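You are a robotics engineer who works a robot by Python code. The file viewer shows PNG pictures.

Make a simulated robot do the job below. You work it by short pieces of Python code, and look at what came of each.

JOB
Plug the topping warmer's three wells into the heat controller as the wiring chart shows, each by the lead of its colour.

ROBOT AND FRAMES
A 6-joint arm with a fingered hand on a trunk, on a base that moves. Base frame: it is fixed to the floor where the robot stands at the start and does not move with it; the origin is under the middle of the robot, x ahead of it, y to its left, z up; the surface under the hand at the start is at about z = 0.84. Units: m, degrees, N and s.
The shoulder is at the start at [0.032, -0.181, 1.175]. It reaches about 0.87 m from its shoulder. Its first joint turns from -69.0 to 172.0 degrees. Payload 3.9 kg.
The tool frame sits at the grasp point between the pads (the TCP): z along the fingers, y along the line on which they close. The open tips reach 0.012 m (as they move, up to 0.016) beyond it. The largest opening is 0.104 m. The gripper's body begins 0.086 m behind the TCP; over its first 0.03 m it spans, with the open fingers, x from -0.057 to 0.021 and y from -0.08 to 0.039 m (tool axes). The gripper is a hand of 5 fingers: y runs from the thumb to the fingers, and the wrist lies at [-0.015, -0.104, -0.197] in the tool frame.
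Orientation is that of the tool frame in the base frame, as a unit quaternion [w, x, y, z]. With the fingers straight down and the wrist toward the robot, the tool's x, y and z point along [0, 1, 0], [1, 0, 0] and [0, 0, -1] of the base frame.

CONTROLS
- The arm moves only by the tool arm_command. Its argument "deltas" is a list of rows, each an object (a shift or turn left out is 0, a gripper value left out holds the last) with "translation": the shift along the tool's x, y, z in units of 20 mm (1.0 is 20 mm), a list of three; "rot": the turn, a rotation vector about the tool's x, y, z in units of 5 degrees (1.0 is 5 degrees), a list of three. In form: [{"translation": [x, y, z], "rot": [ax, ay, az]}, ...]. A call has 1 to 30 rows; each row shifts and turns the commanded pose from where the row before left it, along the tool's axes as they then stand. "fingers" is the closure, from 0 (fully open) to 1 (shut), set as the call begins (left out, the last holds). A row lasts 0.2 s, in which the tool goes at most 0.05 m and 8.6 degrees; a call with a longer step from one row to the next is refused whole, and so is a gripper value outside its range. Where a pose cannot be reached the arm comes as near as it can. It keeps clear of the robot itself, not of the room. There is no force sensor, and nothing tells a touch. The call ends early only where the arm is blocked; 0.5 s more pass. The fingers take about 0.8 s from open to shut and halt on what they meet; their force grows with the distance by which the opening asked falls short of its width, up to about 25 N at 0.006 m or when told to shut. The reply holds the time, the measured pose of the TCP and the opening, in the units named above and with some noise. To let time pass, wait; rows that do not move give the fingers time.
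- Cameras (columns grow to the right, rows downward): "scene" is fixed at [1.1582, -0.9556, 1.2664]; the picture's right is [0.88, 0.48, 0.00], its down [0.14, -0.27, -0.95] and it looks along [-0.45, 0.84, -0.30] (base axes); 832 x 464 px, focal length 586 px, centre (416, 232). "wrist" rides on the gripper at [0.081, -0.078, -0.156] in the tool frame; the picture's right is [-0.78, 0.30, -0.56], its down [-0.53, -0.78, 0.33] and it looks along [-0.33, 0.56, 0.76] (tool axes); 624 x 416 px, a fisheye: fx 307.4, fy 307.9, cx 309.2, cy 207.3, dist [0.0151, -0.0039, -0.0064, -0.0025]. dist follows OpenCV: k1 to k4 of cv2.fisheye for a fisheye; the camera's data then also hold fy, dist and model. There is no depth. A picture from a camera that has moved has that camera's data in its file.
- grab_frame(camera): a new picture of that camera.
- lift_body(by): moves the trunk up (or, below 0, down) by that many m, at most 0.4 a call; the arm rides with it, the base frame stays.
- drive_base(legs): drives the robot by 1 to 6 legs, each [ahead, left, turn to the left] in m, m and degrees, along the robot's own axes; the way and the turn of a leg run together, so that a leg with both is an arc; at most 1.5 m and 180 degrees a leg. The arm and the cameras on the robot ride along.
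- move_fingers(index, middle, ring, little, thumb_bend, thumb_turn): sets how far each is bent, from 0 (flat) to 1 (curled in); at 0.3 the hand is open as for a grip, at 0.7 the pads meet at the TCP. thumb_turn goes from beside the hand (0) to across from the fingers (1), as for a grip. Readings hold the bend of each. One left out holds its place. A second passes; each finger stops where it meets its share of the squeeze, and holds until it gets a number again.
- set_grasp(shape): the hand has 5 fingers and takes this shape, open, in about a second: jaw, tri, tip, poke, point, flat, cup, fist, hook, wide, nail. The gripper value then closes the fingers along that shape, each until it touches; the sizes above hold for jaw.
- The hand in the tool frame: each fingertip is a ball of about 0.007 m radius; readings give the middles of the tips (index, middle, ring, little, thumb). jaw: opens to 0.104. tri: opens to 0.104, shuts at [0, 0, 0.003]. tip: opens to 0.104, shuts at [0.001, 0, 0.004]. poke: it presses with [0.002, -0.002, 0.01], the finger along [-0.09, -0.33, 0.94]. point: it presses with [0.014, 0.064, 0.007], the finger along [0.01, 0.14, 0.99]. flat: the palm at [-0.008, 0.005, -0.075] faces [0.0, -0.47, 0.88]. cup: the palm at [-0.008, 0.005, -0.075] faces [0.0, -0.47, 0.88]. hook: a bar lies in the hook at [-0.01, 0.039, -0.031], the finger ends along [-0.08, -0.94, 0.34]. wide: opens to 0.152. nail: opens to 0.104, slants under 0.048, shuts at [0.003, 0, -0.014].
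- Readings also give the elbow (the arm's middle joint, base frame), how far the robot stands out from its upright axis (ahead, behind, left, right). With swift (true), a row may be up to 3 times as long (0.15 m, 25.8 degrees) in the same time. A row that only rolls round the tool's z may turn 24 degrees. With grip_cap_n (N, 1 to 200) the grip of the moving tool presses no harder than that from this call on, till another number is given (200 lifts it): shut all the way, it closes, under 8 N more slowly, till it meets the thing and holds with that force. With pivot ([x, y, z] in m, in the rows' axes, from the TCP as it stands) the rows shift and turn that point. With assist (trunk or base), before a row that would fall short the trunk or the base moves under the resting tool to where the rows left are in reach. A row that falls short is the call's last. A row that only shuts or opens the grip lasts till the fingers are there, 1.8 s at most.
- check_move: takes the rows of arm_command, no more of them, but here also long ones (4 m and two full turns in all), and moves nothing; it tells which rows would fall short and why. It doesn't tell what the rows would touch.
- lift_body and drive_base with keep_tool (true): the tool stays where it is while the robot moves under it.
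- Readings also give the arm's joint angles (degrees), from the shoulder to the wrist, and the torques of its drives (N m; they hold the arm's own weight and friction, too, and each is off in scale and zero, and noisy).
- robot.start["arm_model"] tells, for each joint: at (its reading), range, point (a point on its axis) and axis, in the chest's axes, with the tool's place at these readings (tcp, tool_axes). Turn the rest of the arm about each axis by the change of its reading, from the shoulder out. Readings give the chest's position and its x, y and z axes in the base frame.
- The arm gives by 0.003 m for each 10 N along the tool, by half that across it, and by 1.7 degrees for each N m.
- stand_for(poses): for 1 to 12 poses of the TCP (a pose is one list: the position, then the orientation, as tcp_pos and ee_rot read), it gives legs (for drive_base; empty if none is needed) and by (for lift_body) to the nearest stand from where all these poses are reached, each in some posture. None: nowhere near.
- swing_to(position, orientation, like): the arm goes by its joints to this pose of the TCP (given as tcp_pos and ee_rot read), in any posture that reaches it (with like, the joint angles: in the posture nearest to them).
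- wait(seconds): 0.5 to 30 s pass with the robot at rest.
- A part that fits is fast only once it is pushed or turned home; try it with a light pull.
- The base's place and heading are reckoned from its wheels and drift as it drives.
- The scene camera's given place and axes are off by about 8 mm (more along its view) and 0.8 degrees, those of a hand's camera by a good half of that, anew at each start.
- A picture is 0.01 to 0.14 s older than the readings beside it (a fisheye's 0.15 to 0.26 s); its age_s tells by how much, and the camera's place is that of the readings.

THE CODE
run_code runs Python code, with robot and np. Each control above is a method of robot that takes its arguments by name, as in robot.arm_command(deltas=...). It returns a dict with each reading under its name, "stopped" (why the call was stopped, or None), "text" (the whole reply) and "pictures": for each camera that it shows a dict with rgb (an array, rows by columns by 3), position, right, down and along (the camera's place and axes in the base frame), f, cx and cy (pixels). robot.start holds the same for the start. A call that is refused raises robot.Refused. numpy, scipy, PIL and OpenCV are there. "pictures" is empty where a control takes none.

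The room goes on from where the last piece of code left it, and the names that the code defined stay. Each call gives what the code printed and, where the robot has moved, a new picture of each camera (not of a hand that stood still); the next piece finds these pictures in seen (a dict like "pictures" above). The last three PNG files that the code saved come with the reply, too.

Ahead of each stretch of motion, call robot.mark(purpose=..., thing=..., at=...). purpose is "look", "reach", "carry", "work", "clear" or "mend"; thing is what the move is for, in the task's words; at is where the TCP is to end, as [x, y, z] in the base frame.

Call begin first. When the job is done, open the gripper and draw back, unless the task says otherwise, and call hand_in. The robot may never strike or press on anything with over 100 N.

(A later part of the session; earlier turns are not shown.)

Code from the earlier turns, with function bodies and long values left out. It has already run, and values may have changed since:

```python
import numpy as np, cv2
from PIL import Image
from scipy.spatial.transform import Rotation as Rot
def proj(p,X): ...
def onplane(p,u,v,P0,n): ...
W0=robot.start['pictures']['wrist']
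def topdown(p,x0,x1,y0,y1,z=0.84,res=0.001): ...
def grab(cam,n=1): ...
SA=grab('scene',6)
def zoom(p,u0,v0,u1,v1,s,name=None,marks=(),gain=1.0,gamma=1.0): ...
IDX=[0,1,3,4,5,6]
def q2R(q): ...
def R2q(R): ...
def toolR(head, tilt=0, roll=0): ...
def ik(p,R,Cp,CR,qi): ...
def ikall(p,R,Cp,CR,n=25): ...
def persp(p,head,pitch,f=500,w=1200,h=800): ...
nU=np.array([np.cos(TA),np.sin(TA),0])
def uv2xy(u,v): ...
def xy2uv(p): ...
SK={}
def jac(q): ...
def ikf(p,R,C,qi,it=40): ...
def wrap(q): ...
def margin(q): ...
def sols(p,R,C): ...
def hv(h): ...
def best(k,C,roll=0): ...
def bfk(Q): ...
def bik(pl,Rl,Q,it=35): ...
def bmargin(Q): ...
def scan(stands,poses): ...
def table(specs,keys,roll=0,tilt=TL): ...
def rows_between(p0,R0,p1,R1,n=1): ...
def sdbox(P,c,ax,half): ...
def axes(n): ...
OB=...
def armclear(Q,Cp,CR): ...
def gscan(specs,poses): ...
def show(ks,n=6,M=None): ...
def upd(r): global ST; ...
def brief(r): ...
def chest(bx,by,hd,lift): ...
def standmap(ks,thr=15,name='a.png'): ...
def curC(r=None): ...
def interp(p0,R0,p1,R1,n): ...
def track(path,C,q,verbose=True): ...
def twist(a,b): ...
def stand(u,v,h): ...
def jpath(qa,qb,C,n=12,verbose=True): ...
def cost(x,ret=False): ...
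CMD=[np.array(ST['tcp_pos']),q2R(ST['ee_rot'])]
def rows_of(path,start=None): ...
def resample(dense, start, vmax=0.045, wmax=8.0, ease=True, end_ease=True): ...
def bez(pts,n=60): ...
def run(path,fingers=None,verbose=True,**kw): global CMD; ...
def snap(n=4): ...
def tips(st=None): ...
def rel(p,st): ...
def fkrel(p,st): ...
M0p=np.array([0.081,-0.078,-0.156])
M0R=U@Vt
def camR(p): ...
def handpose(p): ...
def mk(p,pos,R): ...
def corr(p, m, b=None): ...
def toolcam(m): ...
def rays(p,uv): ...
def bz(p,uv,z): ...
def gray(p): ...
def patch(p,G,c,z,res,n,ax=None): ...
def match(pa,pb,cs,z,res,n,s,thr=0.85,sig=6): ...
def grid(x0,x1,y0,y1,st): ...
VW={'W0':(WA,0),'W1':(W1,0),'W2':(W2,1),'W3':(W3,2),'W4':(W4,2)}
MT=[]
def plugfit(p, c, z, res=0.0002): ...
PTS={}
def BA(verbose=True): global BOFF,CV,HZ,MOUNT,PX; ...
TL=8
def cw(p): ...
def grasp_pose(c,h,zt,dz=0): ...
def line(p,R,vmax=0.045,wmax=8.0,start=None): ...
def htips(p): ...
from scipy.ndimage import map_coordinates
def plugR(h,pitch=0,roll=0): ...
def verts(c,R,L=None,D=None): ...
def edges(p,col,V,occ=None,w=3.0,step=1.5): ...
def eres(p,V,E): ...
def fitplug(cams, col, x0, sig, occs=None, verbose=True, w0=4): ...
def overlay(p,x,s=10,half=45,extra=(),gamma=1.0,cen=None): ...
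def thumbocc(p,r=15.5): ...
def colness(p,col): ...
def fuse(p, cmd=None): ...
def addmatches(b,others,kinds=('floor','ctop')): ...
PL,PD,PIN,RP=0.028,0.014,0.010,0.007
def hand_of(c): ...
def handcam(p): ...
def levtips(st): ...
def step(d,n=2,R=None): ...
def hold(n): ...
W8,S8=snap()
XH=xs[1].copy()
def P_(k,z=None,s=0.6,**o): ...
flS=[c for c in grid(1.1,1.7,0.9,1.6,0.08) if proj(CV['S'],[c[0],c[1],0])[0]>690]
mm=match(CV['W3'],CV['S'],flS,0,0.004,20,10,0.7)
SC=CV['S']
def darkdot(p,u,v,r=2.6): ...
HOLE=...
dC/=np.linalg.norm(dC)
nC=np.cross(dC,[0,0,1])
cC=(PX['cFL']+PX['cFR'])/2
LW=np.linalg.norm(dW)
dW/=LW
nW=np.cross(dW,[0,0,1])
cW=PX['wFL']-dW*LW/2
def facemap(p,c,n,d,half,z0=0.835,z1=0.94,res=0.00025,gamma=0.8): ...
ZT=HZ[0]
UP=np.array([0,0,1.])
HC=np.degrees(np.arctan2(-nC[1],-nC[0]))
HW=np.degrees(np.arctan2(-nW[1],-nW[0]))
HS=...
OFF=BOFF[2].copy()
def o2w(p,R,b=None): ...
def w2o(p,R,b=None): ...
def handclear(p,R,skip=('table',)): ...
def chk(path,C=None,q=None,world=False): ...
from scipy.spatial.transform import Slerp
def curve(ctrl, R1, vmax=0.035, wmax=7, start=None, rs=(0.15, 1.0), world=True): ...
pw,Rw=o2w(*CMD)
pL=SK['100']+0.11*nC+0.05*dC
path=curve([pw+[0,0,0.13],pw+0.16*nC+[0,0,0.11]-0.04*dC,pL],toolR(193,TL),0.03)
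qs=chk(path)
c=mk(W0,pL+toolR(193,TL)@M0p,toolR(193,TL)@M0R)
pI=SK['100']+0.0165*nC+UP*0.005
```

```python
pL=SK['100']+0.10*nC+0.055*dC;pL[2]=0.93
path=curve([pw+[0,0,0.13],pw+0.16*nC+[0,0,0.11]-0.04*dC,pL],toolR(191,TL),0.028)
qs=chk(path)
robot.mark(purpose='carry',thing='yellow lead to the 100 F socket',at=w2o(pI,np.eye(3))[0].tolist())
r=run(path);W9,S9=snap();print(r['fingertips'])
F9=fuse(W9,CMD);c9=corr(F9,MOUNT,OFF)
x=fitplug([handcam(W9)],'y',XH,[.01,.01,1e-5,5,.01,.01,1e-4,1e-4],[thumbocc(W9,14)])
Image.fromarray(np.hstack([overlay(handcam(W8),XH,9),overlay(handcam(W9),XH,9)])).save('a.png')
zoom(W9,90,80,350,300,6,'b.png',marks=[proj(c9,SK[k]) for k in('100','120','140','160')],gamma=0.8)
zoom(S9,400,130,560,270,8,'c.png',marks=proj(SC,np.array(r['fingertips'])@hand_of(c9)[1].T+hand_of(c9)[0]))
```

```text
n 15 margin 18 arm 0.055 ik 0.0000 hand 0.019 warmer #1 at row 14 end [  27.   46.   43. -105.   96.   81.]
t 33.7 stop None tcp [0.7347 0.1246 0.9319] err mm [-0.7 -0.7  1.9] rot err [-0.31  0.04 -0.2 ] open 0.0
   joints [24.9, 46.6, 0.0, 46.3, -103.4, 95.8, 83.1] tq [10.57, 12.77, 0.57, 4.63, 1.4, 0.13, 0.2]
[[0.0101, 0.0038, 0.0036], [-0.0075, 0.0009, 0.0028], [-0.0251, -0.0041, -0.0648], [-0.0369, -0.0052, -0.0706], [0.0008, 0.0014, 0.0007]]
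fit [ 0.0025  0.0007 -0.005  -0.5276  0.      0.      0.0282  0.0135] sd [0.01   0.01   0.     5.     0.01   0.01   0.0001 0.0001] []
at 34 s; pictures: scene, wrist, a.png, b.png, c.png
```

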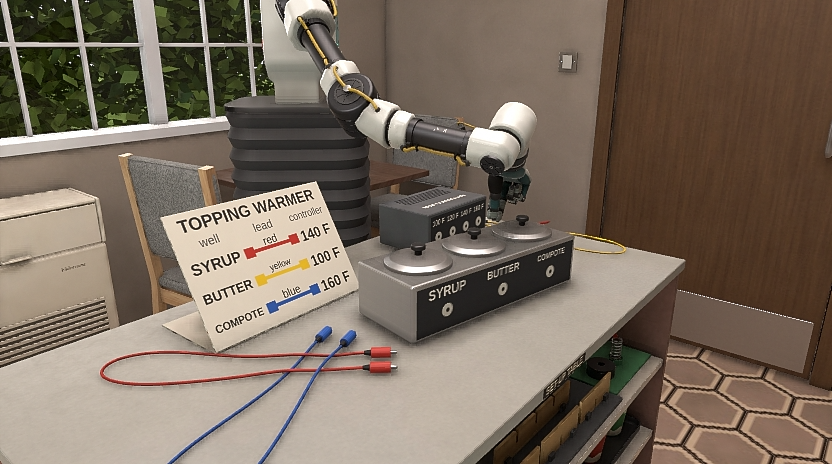

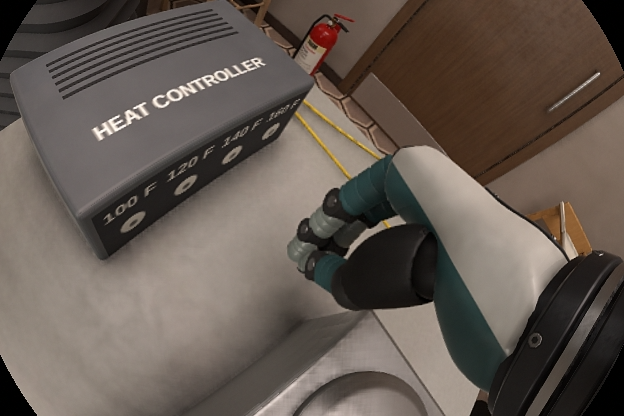

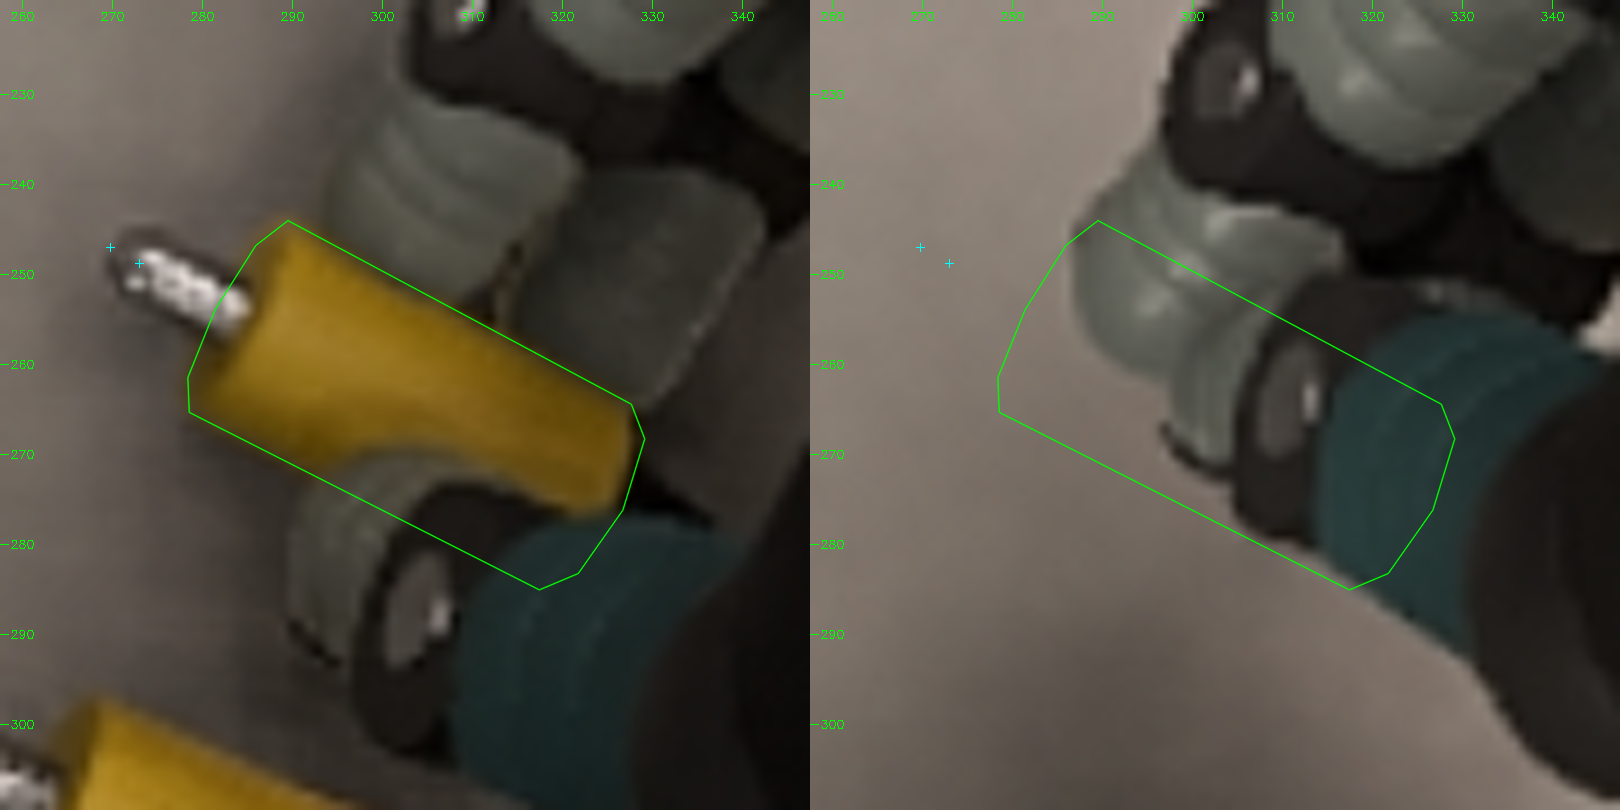

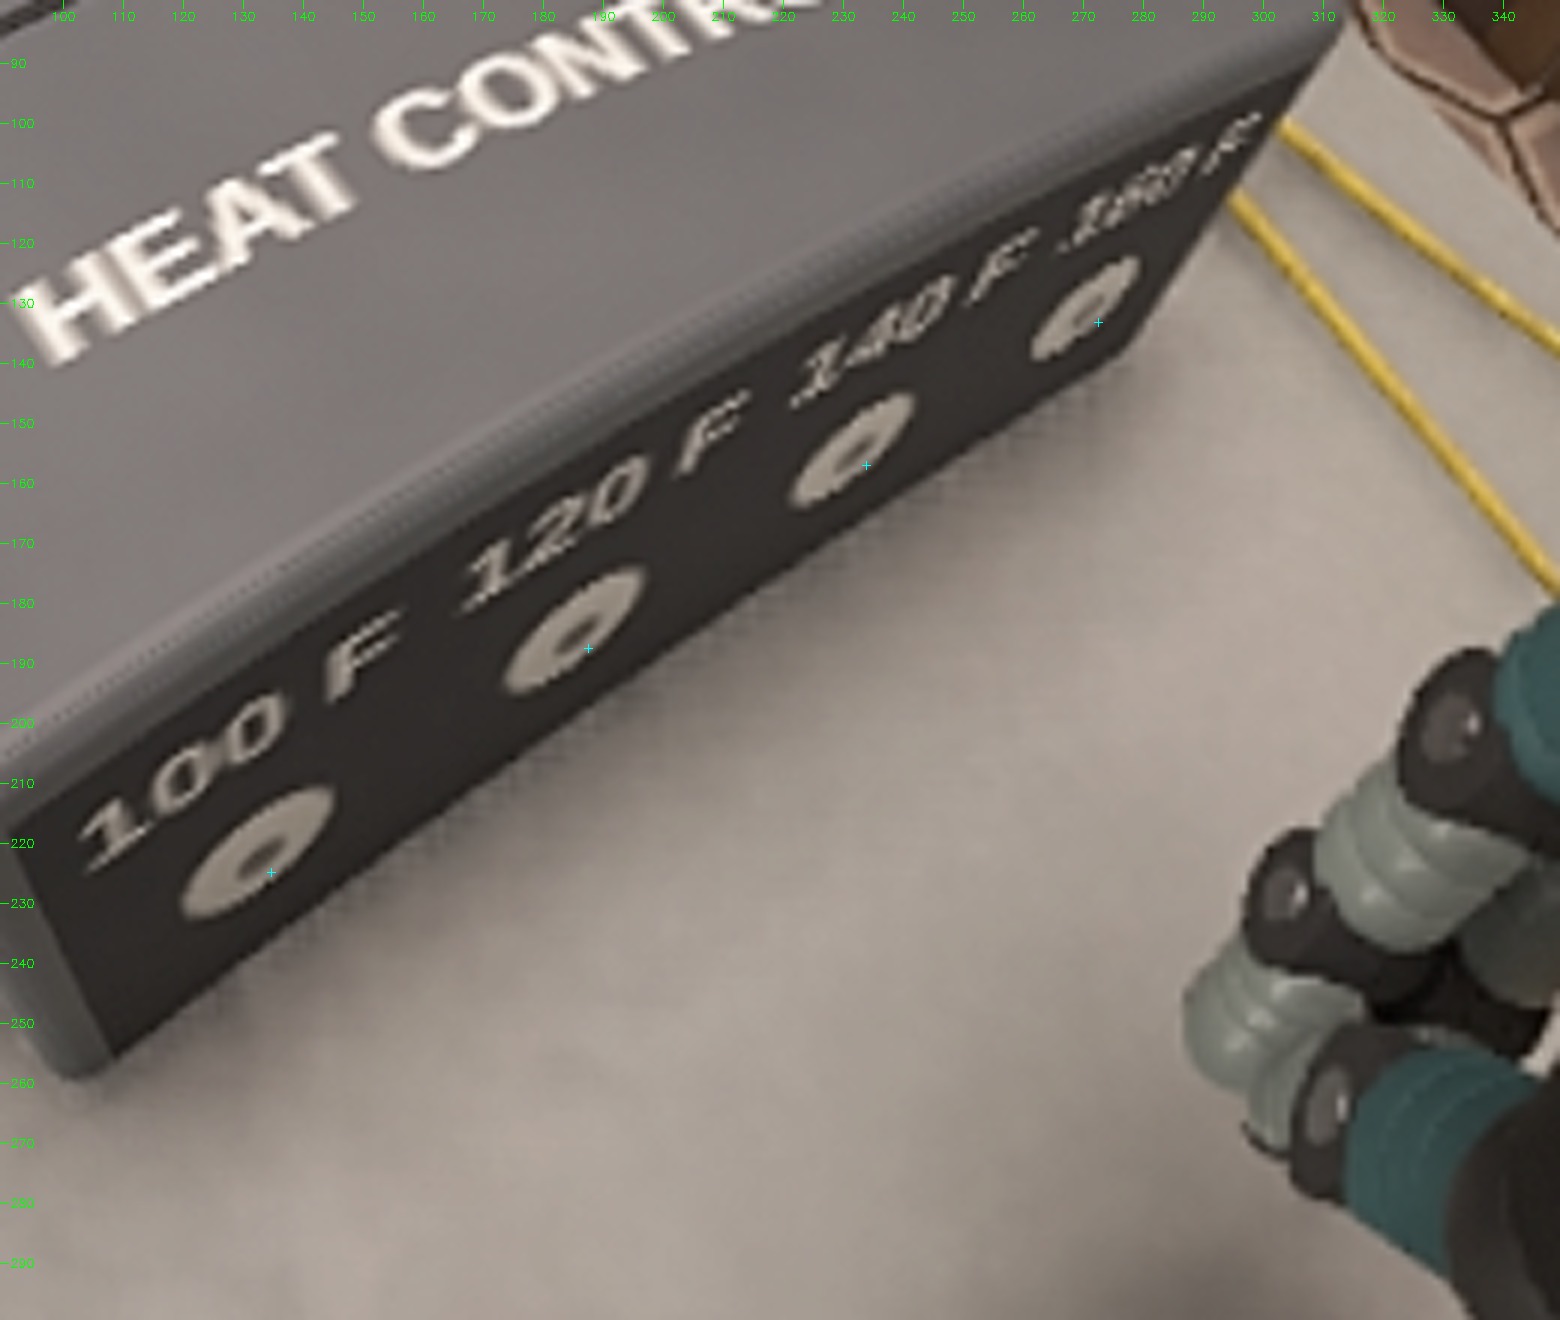

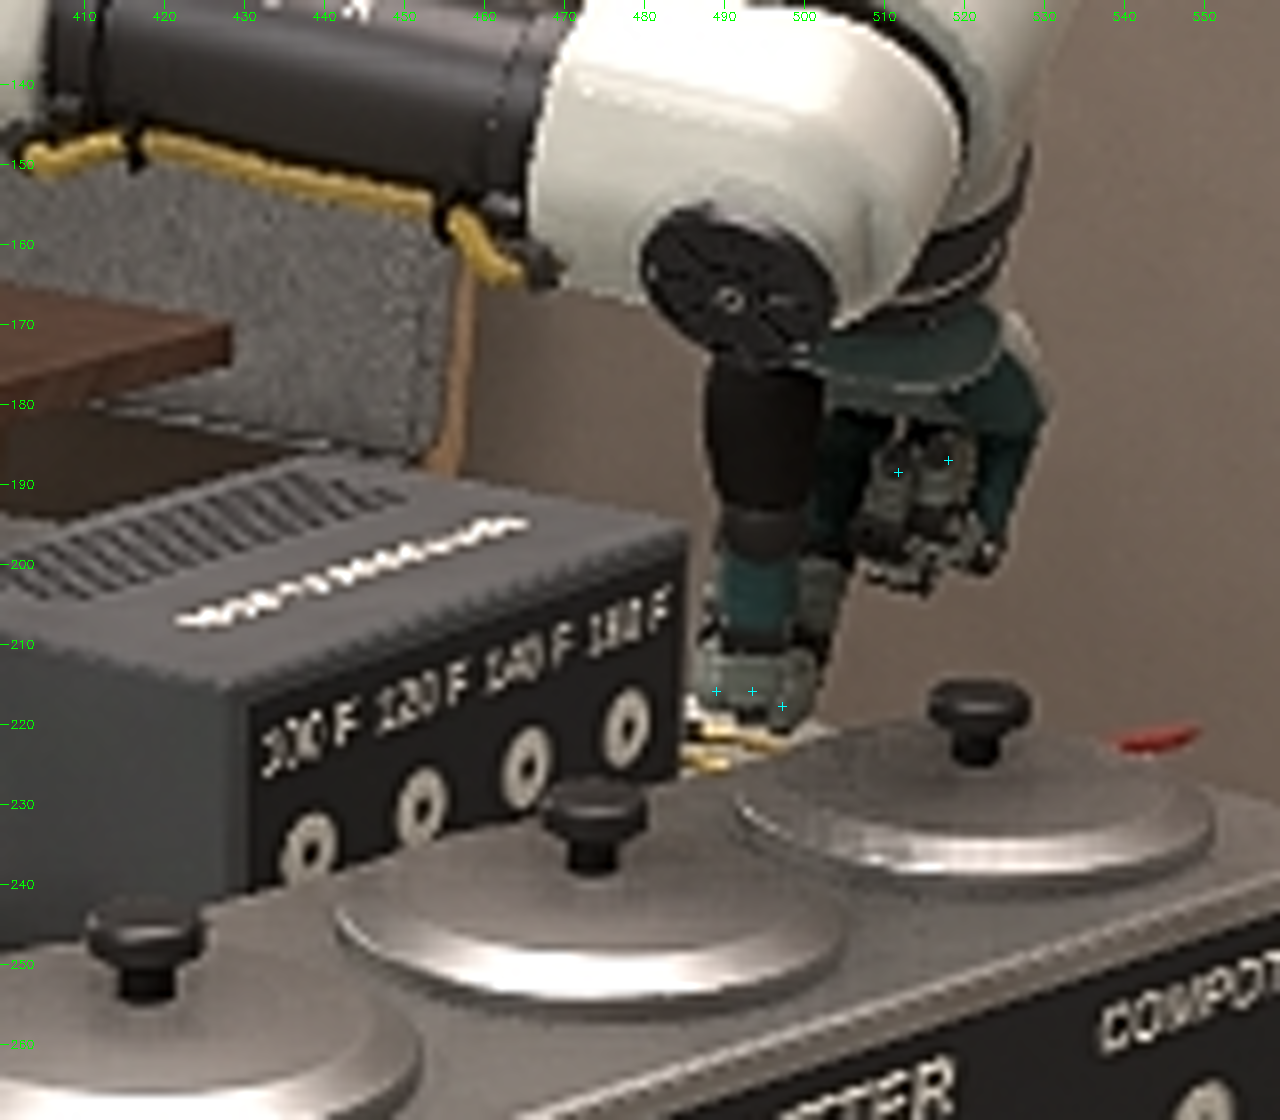

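```python
pB2=np.array([0.605,0.375,0.965]);pw,Rw=o2w(*CMD)
path=curve([pw+[0,0.06,0.05],pB2+0.05*nC+[0,0,0.02],pB2],toolR(172,0),0.045);chk(path)
robot.mark(purpose='mend',thing='yellow lead, first plug (slipped)',at=[0.6,0.37,0.85])
r=run(path,fingers=0.3)
r=upd(robot.set_grasp(shape='nail'));print(r['text'])
W10,S10=snap();F10=fuse(W10,CMD);c10=corr(F10,MOUNT,OFF)
Image.fromarray(topdown(c10,0.5,0.8,0.26,0.46,0.8477,0.0003)).save('td.png')
zoom(W10,230,140,400,400,5,'a.png',marks=proj(toolcam(MOUNT),np.array(r['fingertips'])),gamma=0.8)
```

```text
n 9 margin 19 arm 0.091 ik 0.0001 hand 0.029 warmer #1 at row 0 end [  10.   25.  101. -128.   83.  138.]
t 36.0 stop None tcp [0.6055 0.3659 0.9664] err mm [-0.1  0.1  1.4] rot err [ 0.21 -0.25 -0.19] open 0.0728
   joints [9.5, 25.8, 0.0, 102.5, -128.0, 82.8, 139.0] tq [10.36, 5.29, 0.83, 5.44, 1.25, -0.4, 0.04]
time_s: 36.9
tcp_pos: [0.6049, 0.3656, 0.9672]
ee_rot: [0.001, 0.075, 0.997, 0.002]
opening: 0.0954
shape: nail
bend: [0.31, 0.92, 0.95, 0.96, 0.16, 0.98]
fingertips: [[0.0005, 0.058, 0.002], [-0.0089, -0.0034, -0.0455], [-0.0246, -0.007, -0.0572], [-0.0346, -0.0082, -0.062], [-0.0008, -0.0608, 0.0004]]
joint angles: [9.4, 25.8, 0.0, 102.6, -128.0, 82.8, 139.0]
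joint torques: [10.14, 4.83, 0.46, 5.32, 1.18, -0.46, 0.07]
elbow: [0.4043, 0.0565, 1.0598]
trunk travel left (down, up): [-0.451, 0.006]
robot x, y, heading: [0.1584, 0.2916, 31.7]
stands out: [0.485, 0.325, 0.29, 0.393]
chest position: [0.1332, 0.268, 1.3484]
chest axes: [[0.8512, 0.5248, -0.0007], [-0.5248, 0.8512, 0.0027], [0.0021, -0.0019, 1.0]]
at 38 s; pictures: scene, wrist, td.png, a.png
```

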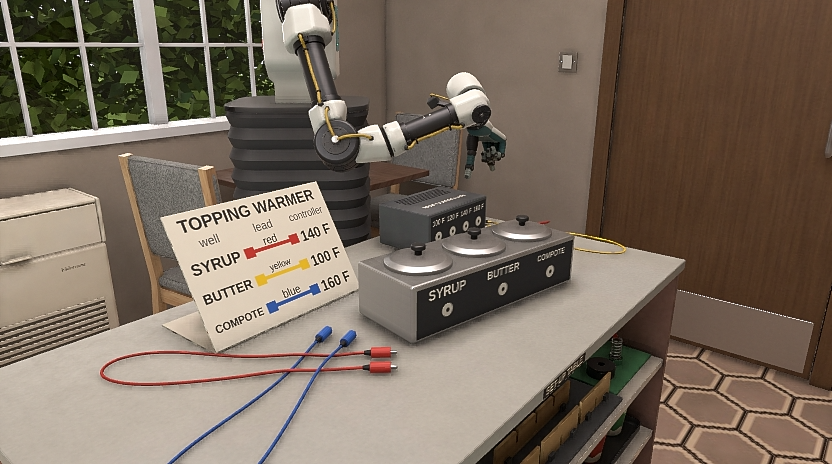

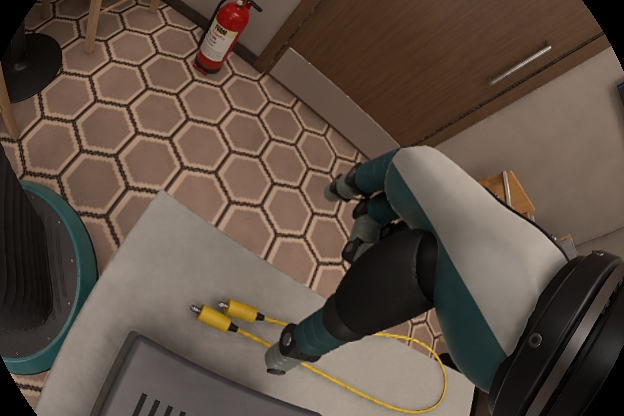

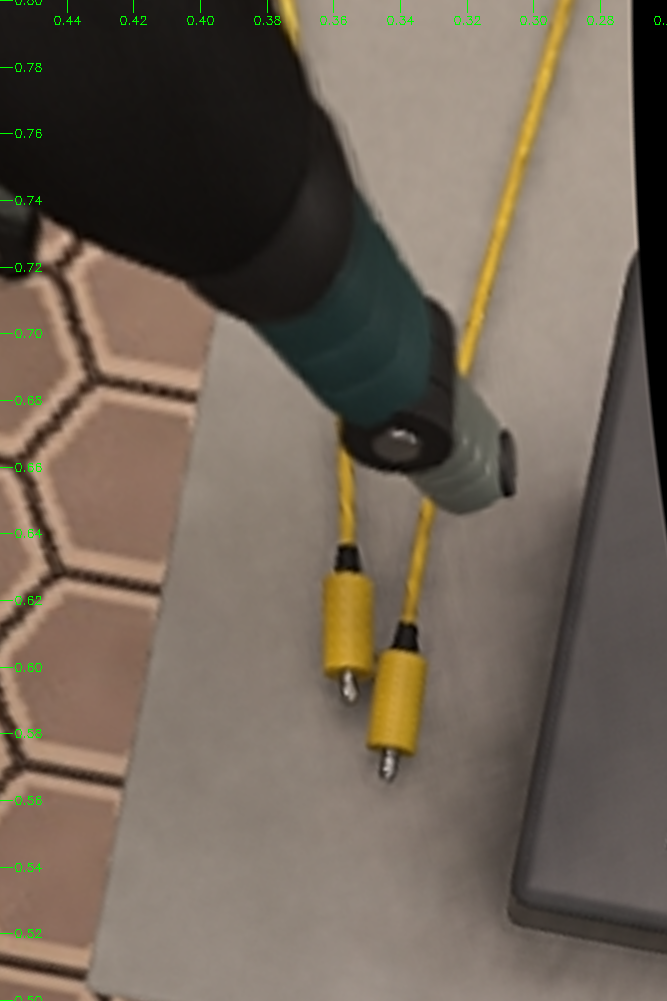

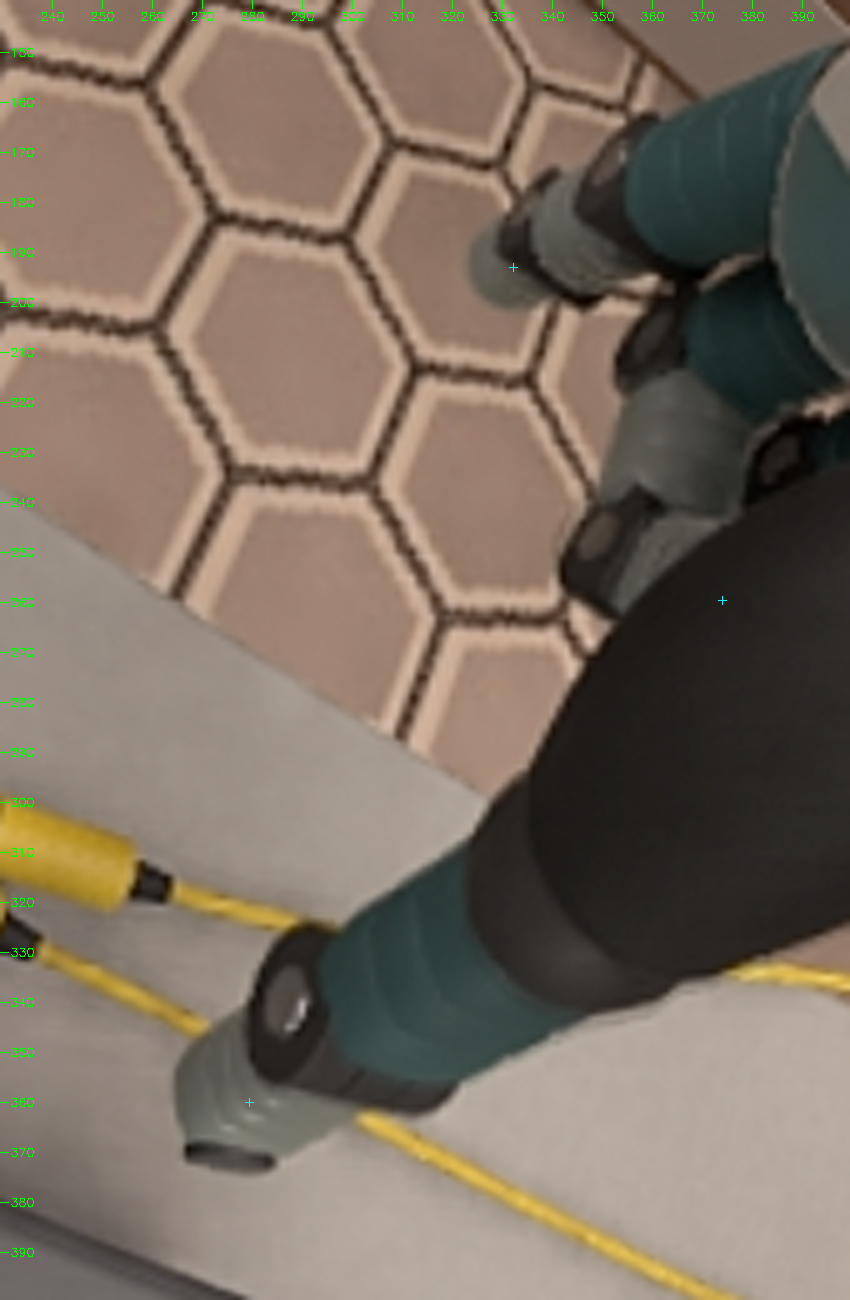

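```python
xy1=fitplug([c10],'y',[0.613,0.356,ZT+RP,181,0,0,PL,PD],[.01,.01,1e-5,5,.01,.01,1e-4,1e-4])
xy2=fitplug([c10],'y',[0.590,0.3415,ZT+RP,172,0,0,PL,PD],[.01,.01,1e-5,5,.01,.01,1e-4,1e-4])
pT=np.array([xy1[0]+0.005,xy1[1]+0.002,ZT+0.038]);path=[w2o(*x) for x in line(pT,toolR(181,0),0.03,start=o2w(*CMD))];chk(path)
robot.mark(purpose='mend',thing='yellow lead, first plug (slipped)',at=[0.618,0.35,0.845])
r=run(path,fingers=0.78);print(r['fingertips'],r['bend'])
W11,S11=snap();F11=fuse(W11,CMD);c11=corr(F11,MOUNT,OFF)
zoom(W11,240,190,390,340,8,'a.png',marks=proj(toolcam(MOUNT),np.array(r['fingertips'])),gamma=0.7)
zoom(S11,440,120,540,230,9,'b.png',gamma=0.8)
```

```text
fit [  0.6125   0.3556   0.8477 179.7662   0.      -0.       0.028    0.0139] sd [0.0002 0.0001 0.     0.6594 0.01   0.01   0.0001 0.0001] [(51, 0.4)]
fit [  0.5896   0.3407   0.8477 171.5866  -0.      -0.       0.028    0.0139] sd [0.0002 0.0001 0.     0.6517 0.01   0.01   0.0001 0.0001] [(59, 0.48)]
n 5 margin 34 arm 0.068 ik 0.0001 hand 0.019 ctrl #3 at row 4 end [   8.   24.   85. -124.   76.  116.]
t 39.6 stop None tcp [0.618  0.3474 0.8806] err mm [ 0.1 -0.9  1.9] rot err [-0.11 -0.12 -0.12] open 0.0323
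   joints [7.6, 23.9, 0.0, 86.2, -123.9, 76.1, 116.7] tq [9.71, 5.03, 0.88, 6.85, 1.16, -0.2, 0.04]
[[0.0025, 0.0184, -0.0127], [-0.0087, -0.0028, -0.0466], [-0.0246, -0.007, -0.0572], [-0.0346, -0.0082, -0.062], [0.0018, -0.0259, -0.0152]] [0.71, 0.93, 0.95, 0.96, 0.42, 1.0]
at 40 s; pictures: scene, wrist, a.png, b.png
```

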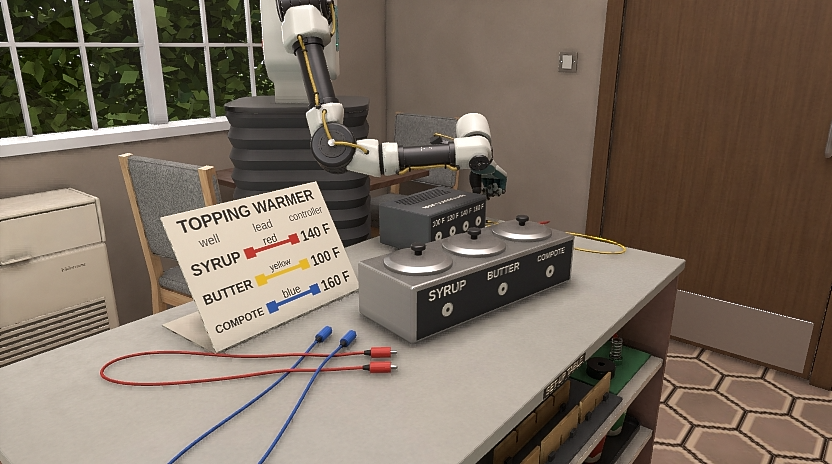

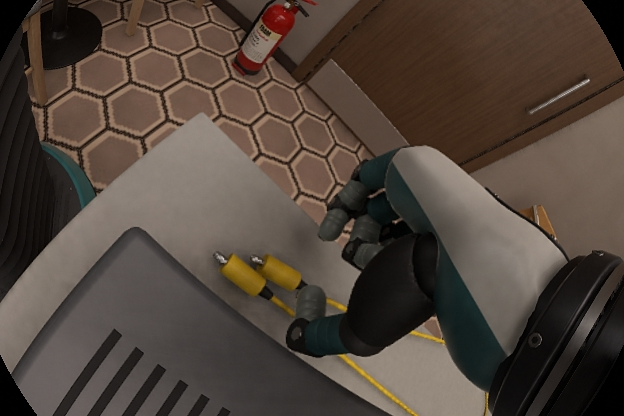

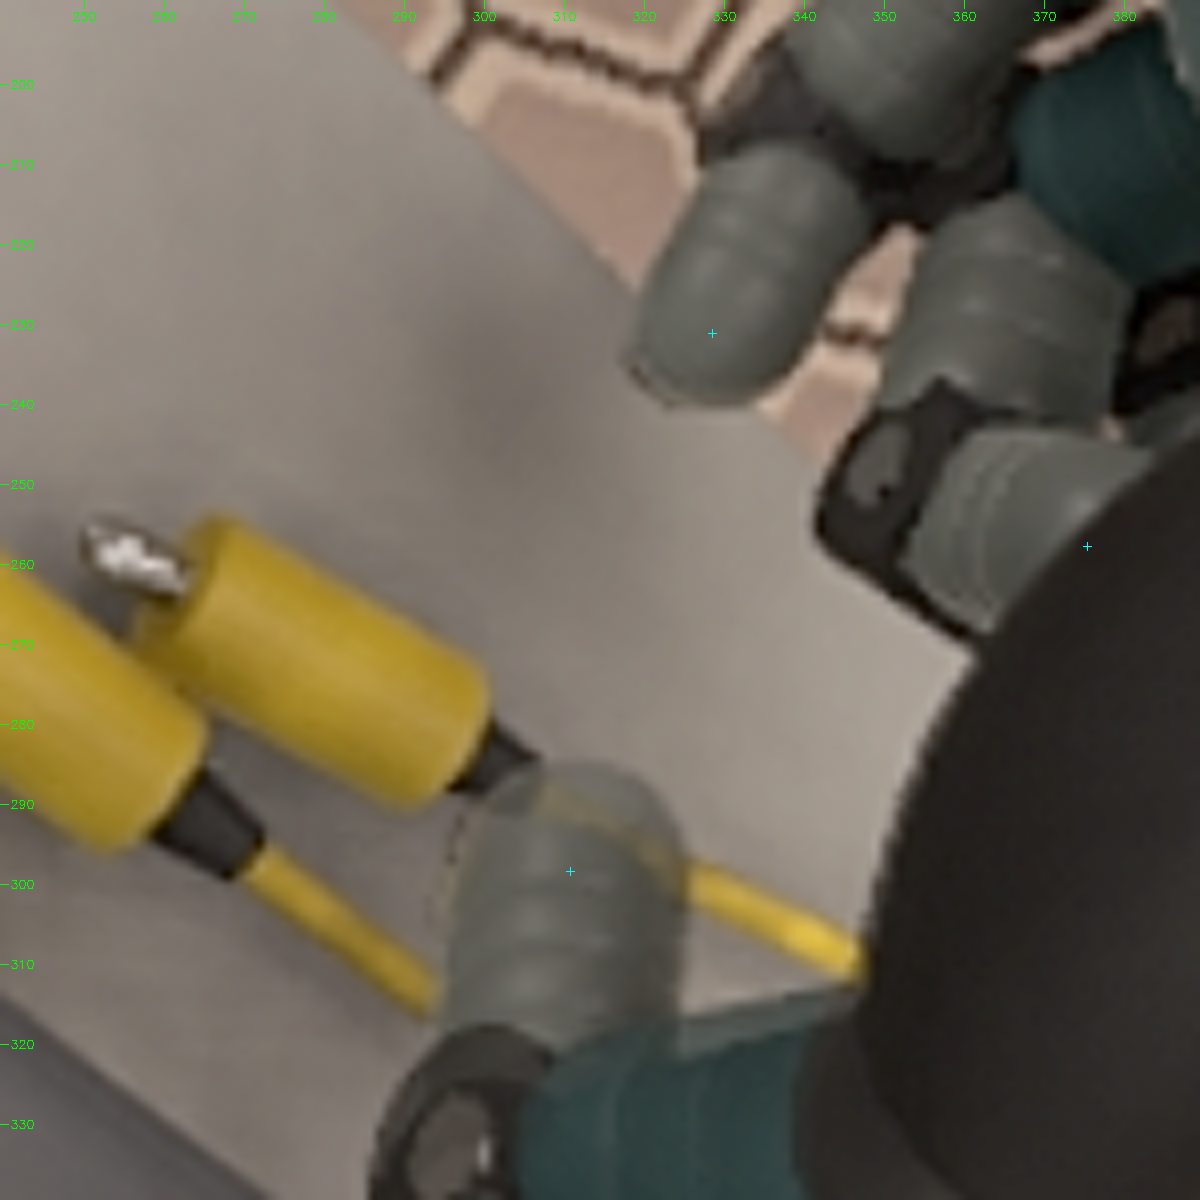

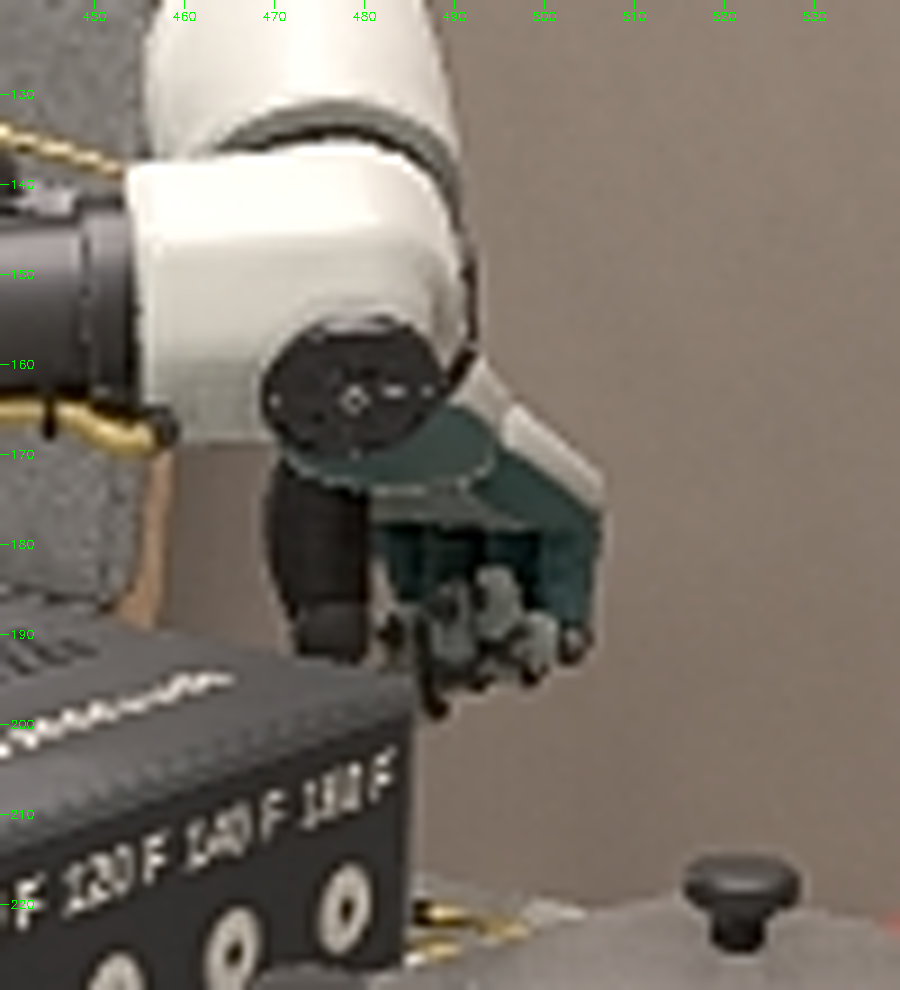

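```python
W11,S11=snap();F11=fuse(W11,CMD);c11=corr(F11,MOUNT,OFF)
print(robot.check_move(deltas=[{'translation':[0,0,0]}])['text'])
zoom(W11,260,180,400,360,7,'a.png',gamma=0.7)
zoom(W8,260,180,400,360,7,'b.png',gamma=0.7,marks=proj(toolcam(MOUNT),np.array(W8['st']['fingertips'])))
```

```text
every row is in reach
fingertips at the last pose, as now bent (base frame): [[0.615, 0.366, 0.894], [0.627, 0.345, 0.927], [0.643, 0.341, 0.936], [0.654, 0.34, 0.942], [0.616, 0.324, 0.895]]
at 40 s; pictures: scene, wrist, a.png, b.png
```

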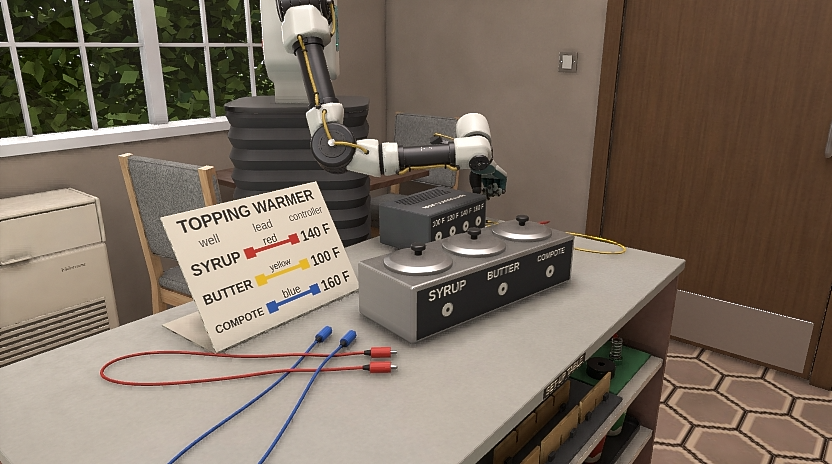

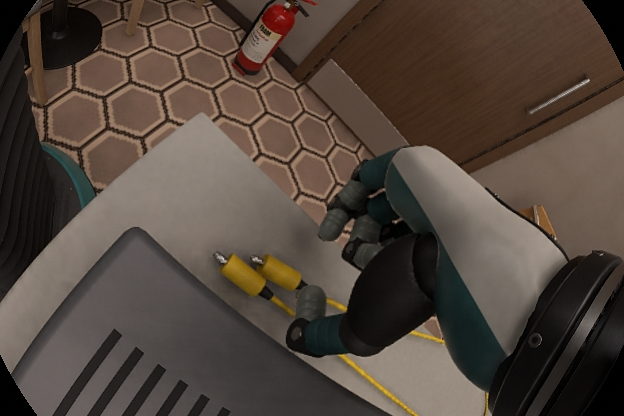

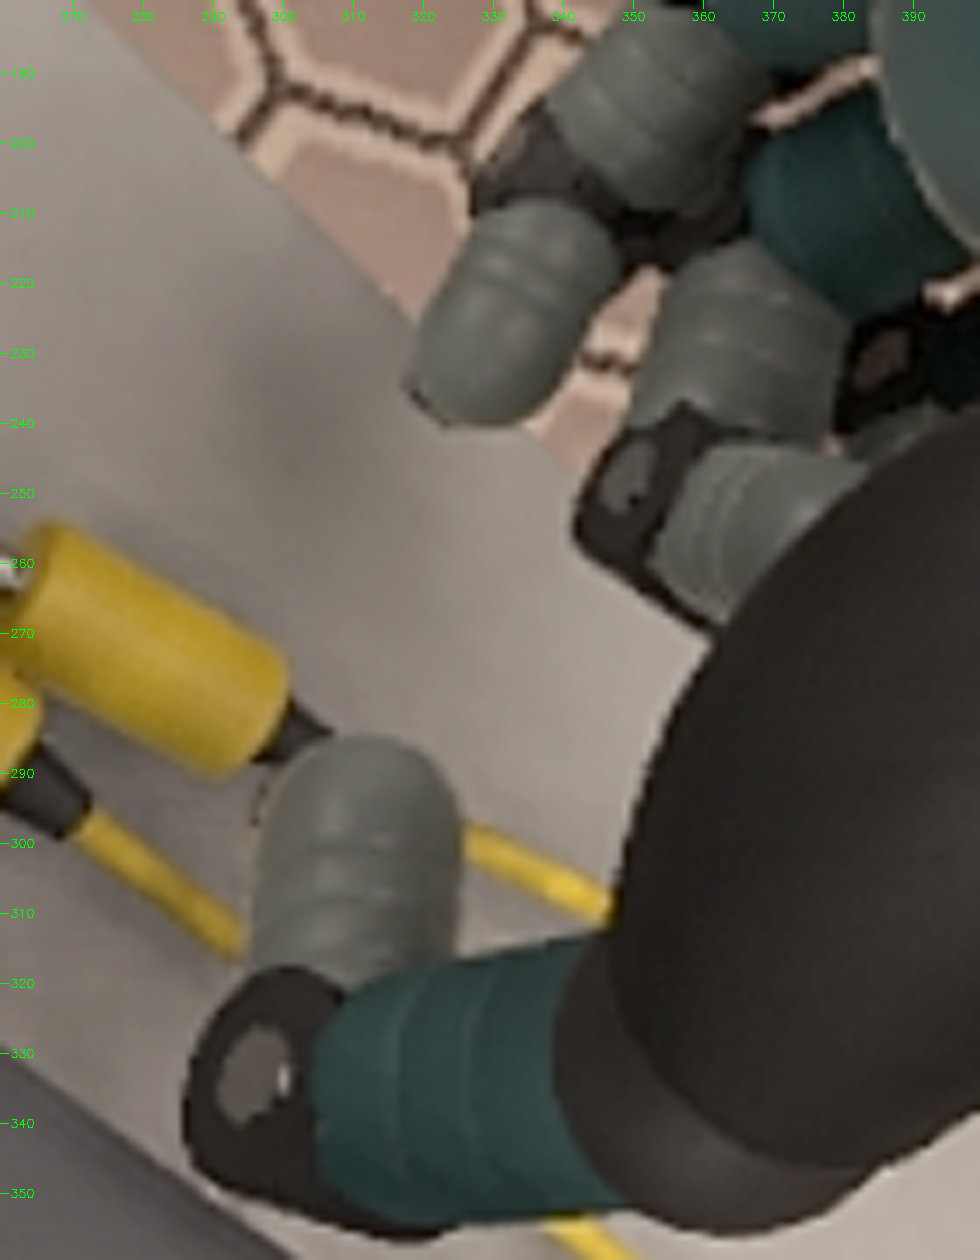

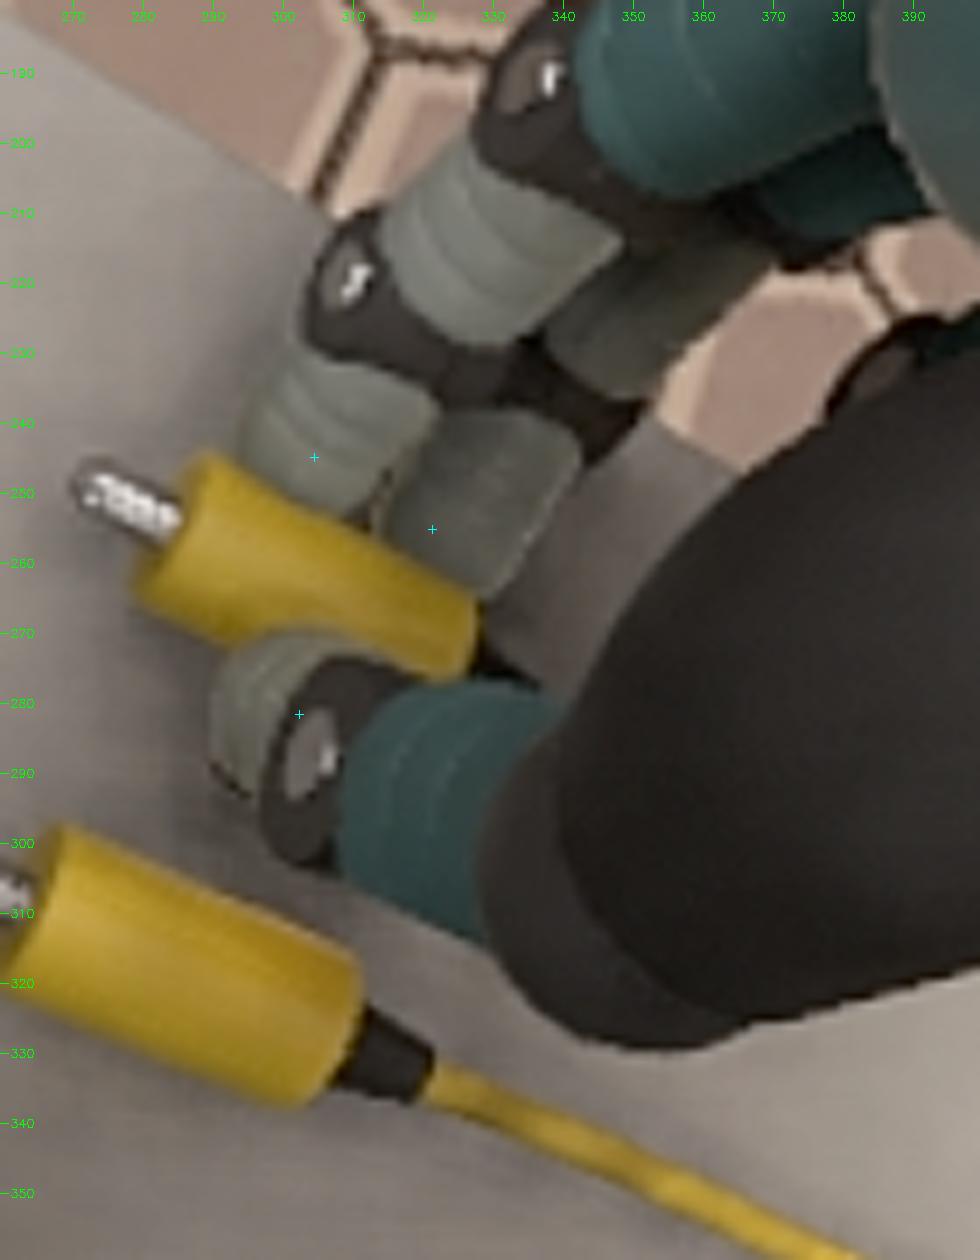

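```python
tc=toolcam(MOUNT);ex=np.array([1.,0,0])
def onx(uv,x): return onplane(tc,*uv,[x,0,0],ex)
for nm,uv,x,tip in(('nail thumb IP',(296.5,333),0.0018+0.0095,(-0.0245,-0.0148)),('nail idx DIP',(333,203),0.0035+0.0085,(0.0184,-0.0127)),('tri thumb IP',(304.3,287.5),0.0008+0.0095,(-0.0124,0.0018)),('tri idx DIP',(309.5,218.5),0.008+0.0085,(0.0106,0.0031)),('tri idx PIP',(335.5,190.5),0.010+0.009,(0.0106,0.0031)),('open thumb IP',(286,342),0.0095,(-0.059,0.0027)),('tri33 thumb IP',(298.3,307.7),0.009,(-0.0237,0.0027))):
    X=onx(uv,x);d=np.array(tip)-X[1:];print(nm,X,'len %.4f slant %.0f'%(np.linalg.norm(d),np.degrees(np.arctan2(abs(d[0]),d[1]))))
for nm,uv,x in(('open thumb nail a',(266.5,369),0.005),('open thumb nail b',(284,372),0.0),('tri thumb nail',(291.5,291),0.004),('nail idx nail',(319.5,236.5),0.0035),('nail th nail',(296.5,294),0.004)): print(nm,onx(uv,x))
print('thumb outline',[onx(uv,0).round(3) for uv in[(330,318),(345,328),(362,329),(385,322),(410,312),(433,298)]])
```

```text
nail thumb IP [ 0.0113 -0.0495 -0.0286] len 0.0286 slant 61
nail idx DIP [ 0.012   0.0286 -0.0244] len 0.0155 slant 41
tri thumb IP [ 0.0103 -0.0242 -0.0201] len 0.0249 slant 28
tri idx DIP [ 0.0165  0.0195 -0.011 ] len 0.0167 slant 32
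tri idx PIP [ 0.019   0.0276 -0.0354] len 0.0421 slant 24
open thumb IP [ 0.0095 -0.0535 -0.0187] len 0.0221 slant 14
tri33 thumb IP [ 0.009  -0.0348 -0.0185] len 0.0239 slant 28
open thumb nail a [ 0.005  -0.0681 -0.0003]
open thumb nail b [ 0.     -0.067  -0.0098]
tri thumb nail [ 0.004  -0.0199  0.0047]
nail idx nail [ 0.0035  0.0161 -0.0058]
nail th nail [ 0.004  -0.0227 -0.0025]
thumb outline [array([ 0.   , -0.038, -0.035]), array([ 0.   , -0.043, -0.047]), array([ 0.   , -0.044, -0.058]), array([ 0.   , -0.042, -0.07 ]), array([ 0.   , -0.039, -0.082]), array([ 0.   , -0.035, -0.091])]
at 40 s; pictures: none, as the robot has not moved
```

```python
TL=0
VW['W9']=(F9,2);VW['W10']=(F10,2);VW['W11']=(F11,2)
addmatches('W9',['W0','W1','W2'],('ctop',));addmatches('W10',['W4','W6'],('floor',));addmatches('W11',['W10','W6'],('floor',))
for k,uv in(('100',(133.2,222.3)),('120',(185.6,185.2)),('140',(232,155)),('160',(270.7,131.3))):
    PTS['h'+k]=dict(z=None,obs=[('S',HOLE[k],0.25),('W9',np.array(uv),0.4)])
for vn,c in(('W10',c10),('W11',c11)):
    x=fitplug([c],'y',xy2,[.01,.01,1e-5,5,.01,.01,1e-4,1e-4]);PTS.setdefault('y2b',dict(z=('table',RP),obs=[]))['obs'].append((vn,proj(c,x[:3]),0.3))
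    x=fitplug([c],'y',xy1,[.01,.01,1e-5,5,.01,.01,1e-4,1e-4]);PTS.setdefault('y1b',dict(z=('table',RP),obs=[]))['obs'].append((vn,proj(c,x[:3]),0.3))
BA();OFF=BOFF[2].copy();ZT=HZ[0];print(hand_of(CV['W11'])[0],o2w(*CMD)[0],{k:PX['h'+k]-SK[k] for k in('100','120','140','160')})
```

```text
W0 W9 ctop 13 [-0.0026 -0.    ] [0.0021 0.0003]
W1 W9 ctop 15 [-0.0024  0.0001] [0.0019 0.0005]
W2 W9 ctop 15 [-0.0025  0.0001] [0.0002 0.0003]
W4 W10 floor 74 [-0.0017  0.0016] [0.0007 0.0009]
W6 W10 floor 63 [-0.0019  0.0018] [0.0009 0.0014]
W10 W11 floor 57 [ 0.0021 -0.0037] [0.0007 0.001 ]
W6 W11 floor 60 [ 0.0001 -0.0018] [0.0036 0.0034]
fit [  0.5895   0.3407   0.8477 171.5599  -0.      -0.       0.028    0.0139] sd [0.0002 0.0001 0.     0.6502 0.01   0.01   0.0001 0.0001] [(59, 0.48)]
fit [  0.6125   0.3556   0.8477 179.7197   0.0001  -0.       0.028    0.0138] sd [0.0002 0.0001 0.     0.6512 0.01   0.01   0.0001 0.0001] [(51, 0.39)]
fit [  0.5904   0.3407   0.8477 172.6665  -0.0001  -0.       0.0278   0.0139] sd [0.0001 0.0001 0.     0.4744 0.01   0.01   0.0002 0.0001] [(74, 0.49)]
fit [  0.6129   0.3553   0.8477 180.8374   0.0001  -0.       0.028    0.0137] sd [0.0001 0.0001 0.     0.5108 0.01   0.01   0.0001 0.0001] [(63, 0.37)]
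mount deg [0.1847 0.7194 0.2033] mm [1.6172 0.2565 5.5082] sd [0.1129 0.1021 0.1419] [0.6595 0.6988 0.951 ]
base [[ 0.0002  0.0002 -0.    ]
 [ 1.9081 -0.7898 -0.0134]
 [ 5.2763 12.6802  0.4788]]
heights [0.8405 0.9349] [0.0011 0.0011]
W0 [ 0.06 -0.11  0.04] [ 0.3  0.  -0.7]
W1 [ 0.05 -0.01 -0.01] [ 0.7 -1.6  1.1]
W2 [0.02 0.   0.01] [ 0.  -0.1  0.7]
W3 [-0.11 -0.01  0.1 ] [ 0.2  0.5 -0.3]
W4 [-0.01 -0.03 -0.08] [-1.7 -0.6 -0.1]
W5 [ 0.07 -0.06 -0.09] [ 0.1  0.5 -0.8]
W6 [-0.03 -0.   -0.08] [-0.6 -0.   0.6]
S [ 0.03 -0.19  0.28] [-8.1  5.3 -2.5]
W9 [-0.11  0.1   0.1 ] [ 0.4 -3.4  0.1]
W10 [-0.03 -0.09  0.01] [ 0.5 -0.1 -0.1]
W11 [ 0.07 -0.01 -0.  ] [-0.2 -0.2  0.1]
{'prior': 0.11, 'view': 0.39, 'tips': 0.46, 'W0W1floor': 0.75, 'W0W1ctop': 0.2, 'W0W2floor': 0.43, 'W0W2ctop': 0.13, 'W1W2floor': 0.18, 'W1W2ctop': 0.13, 'W1W3floor': 0.11, 'W2W3floor': 0.13, 'W3W4floor': 0.17, 'W3W5floor': 0.07, 'W4W5floor': 0.06, 'W4W6floor': 0.05, 'W5W6floor': 0.06, 'W3Sfloor': 0.21, 'W0W9ctop': 0.17, 'W1W9ctop': 0.26, 'W2W9ctop': 0.43, 'W4W10floor': 0.1, 'W6W10floor': 0.09, 'W10W11floor': 0.09, 'W6W11floor': 0.07, 'y1': 0.45, 'y2': 0.26, 'k3': 0.31, 'k2': 0.27, 'redA': 0.61, 'cFR': 0.88, 'cBR': 0.44, 'cFL': 0.08, 'tH': 0.34, 'tR': 0.26, 'wBR': 0.07, 'wFL': 0.15, 'wBL': 0.44, 'tFL': 0.91, 'cBRb': 0.25, 'h100': 0.26, 'h120': 0.17, 'h140': 0.04, 'h160': 0.05, 'y2b': 0.11, 'y1b': 0.07}
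{'y1': array([0.5971, 0.3819, 0.8477]), 'y2': array([0.5922, 0.3445, 0.8476]), 'k3': array([0.8242, 0.0478, 0.964 ]), 'k2': array([ 0.7786, -0.0688,  0.9648]), 'redA': array([ 0.7497, -0.322 ,  0.8473]), 'cFR': array([0.6165, 0.0709, 0.9332]), 'cBR': array([0.488 , 0.0951, 0.9335]), 'cFL': array([0.6567, 0.2783, 0.9337]), 'tH': array([0.5878, 0.1127, 0.935 ]), 'tR': array([0.6156, 0.2509, 0.9349]), 'wBR': array([ 0.6488, -0.2218,  0.9335]), 'wFL': array([0.9087, 0.0861, 0.9326]), 'wBL': array([0.7865, 0.1327, 0.9338]), 'tFL': array([1.0898, 0.3268, 0.8401]), 'cBRb': array([0.4875, 0.0966, 0.8416]), 'h100': array([0.6287, 0.1005, 0.88  ]), 'h120': array([0.6383, 0.1491, 0.8801]), 'h140': array([0.6475, 0.1984, 0.8798]), 'h160': array([0.6569, 0.2473, 0.8799]), 'y2b': array([0.5929, 0.3433, 0.8475]), 'y1b': array([0.6156, 0.3581, 0.8474])}
[0.6195 0.3603 0.8795] [0.6203 0.3603 0.8787] {'100': array([0.0007, 0.0003, 0.0001]), '120': array([ 0.0008, -0.0002,  0.0002]), '140': array([ 0.0007, -0.0001, -0.0001]), '160': array([ 0.0007, -0.0002, -0.    ])}
at 40 s; pictures: none, as the robot has not moved
```

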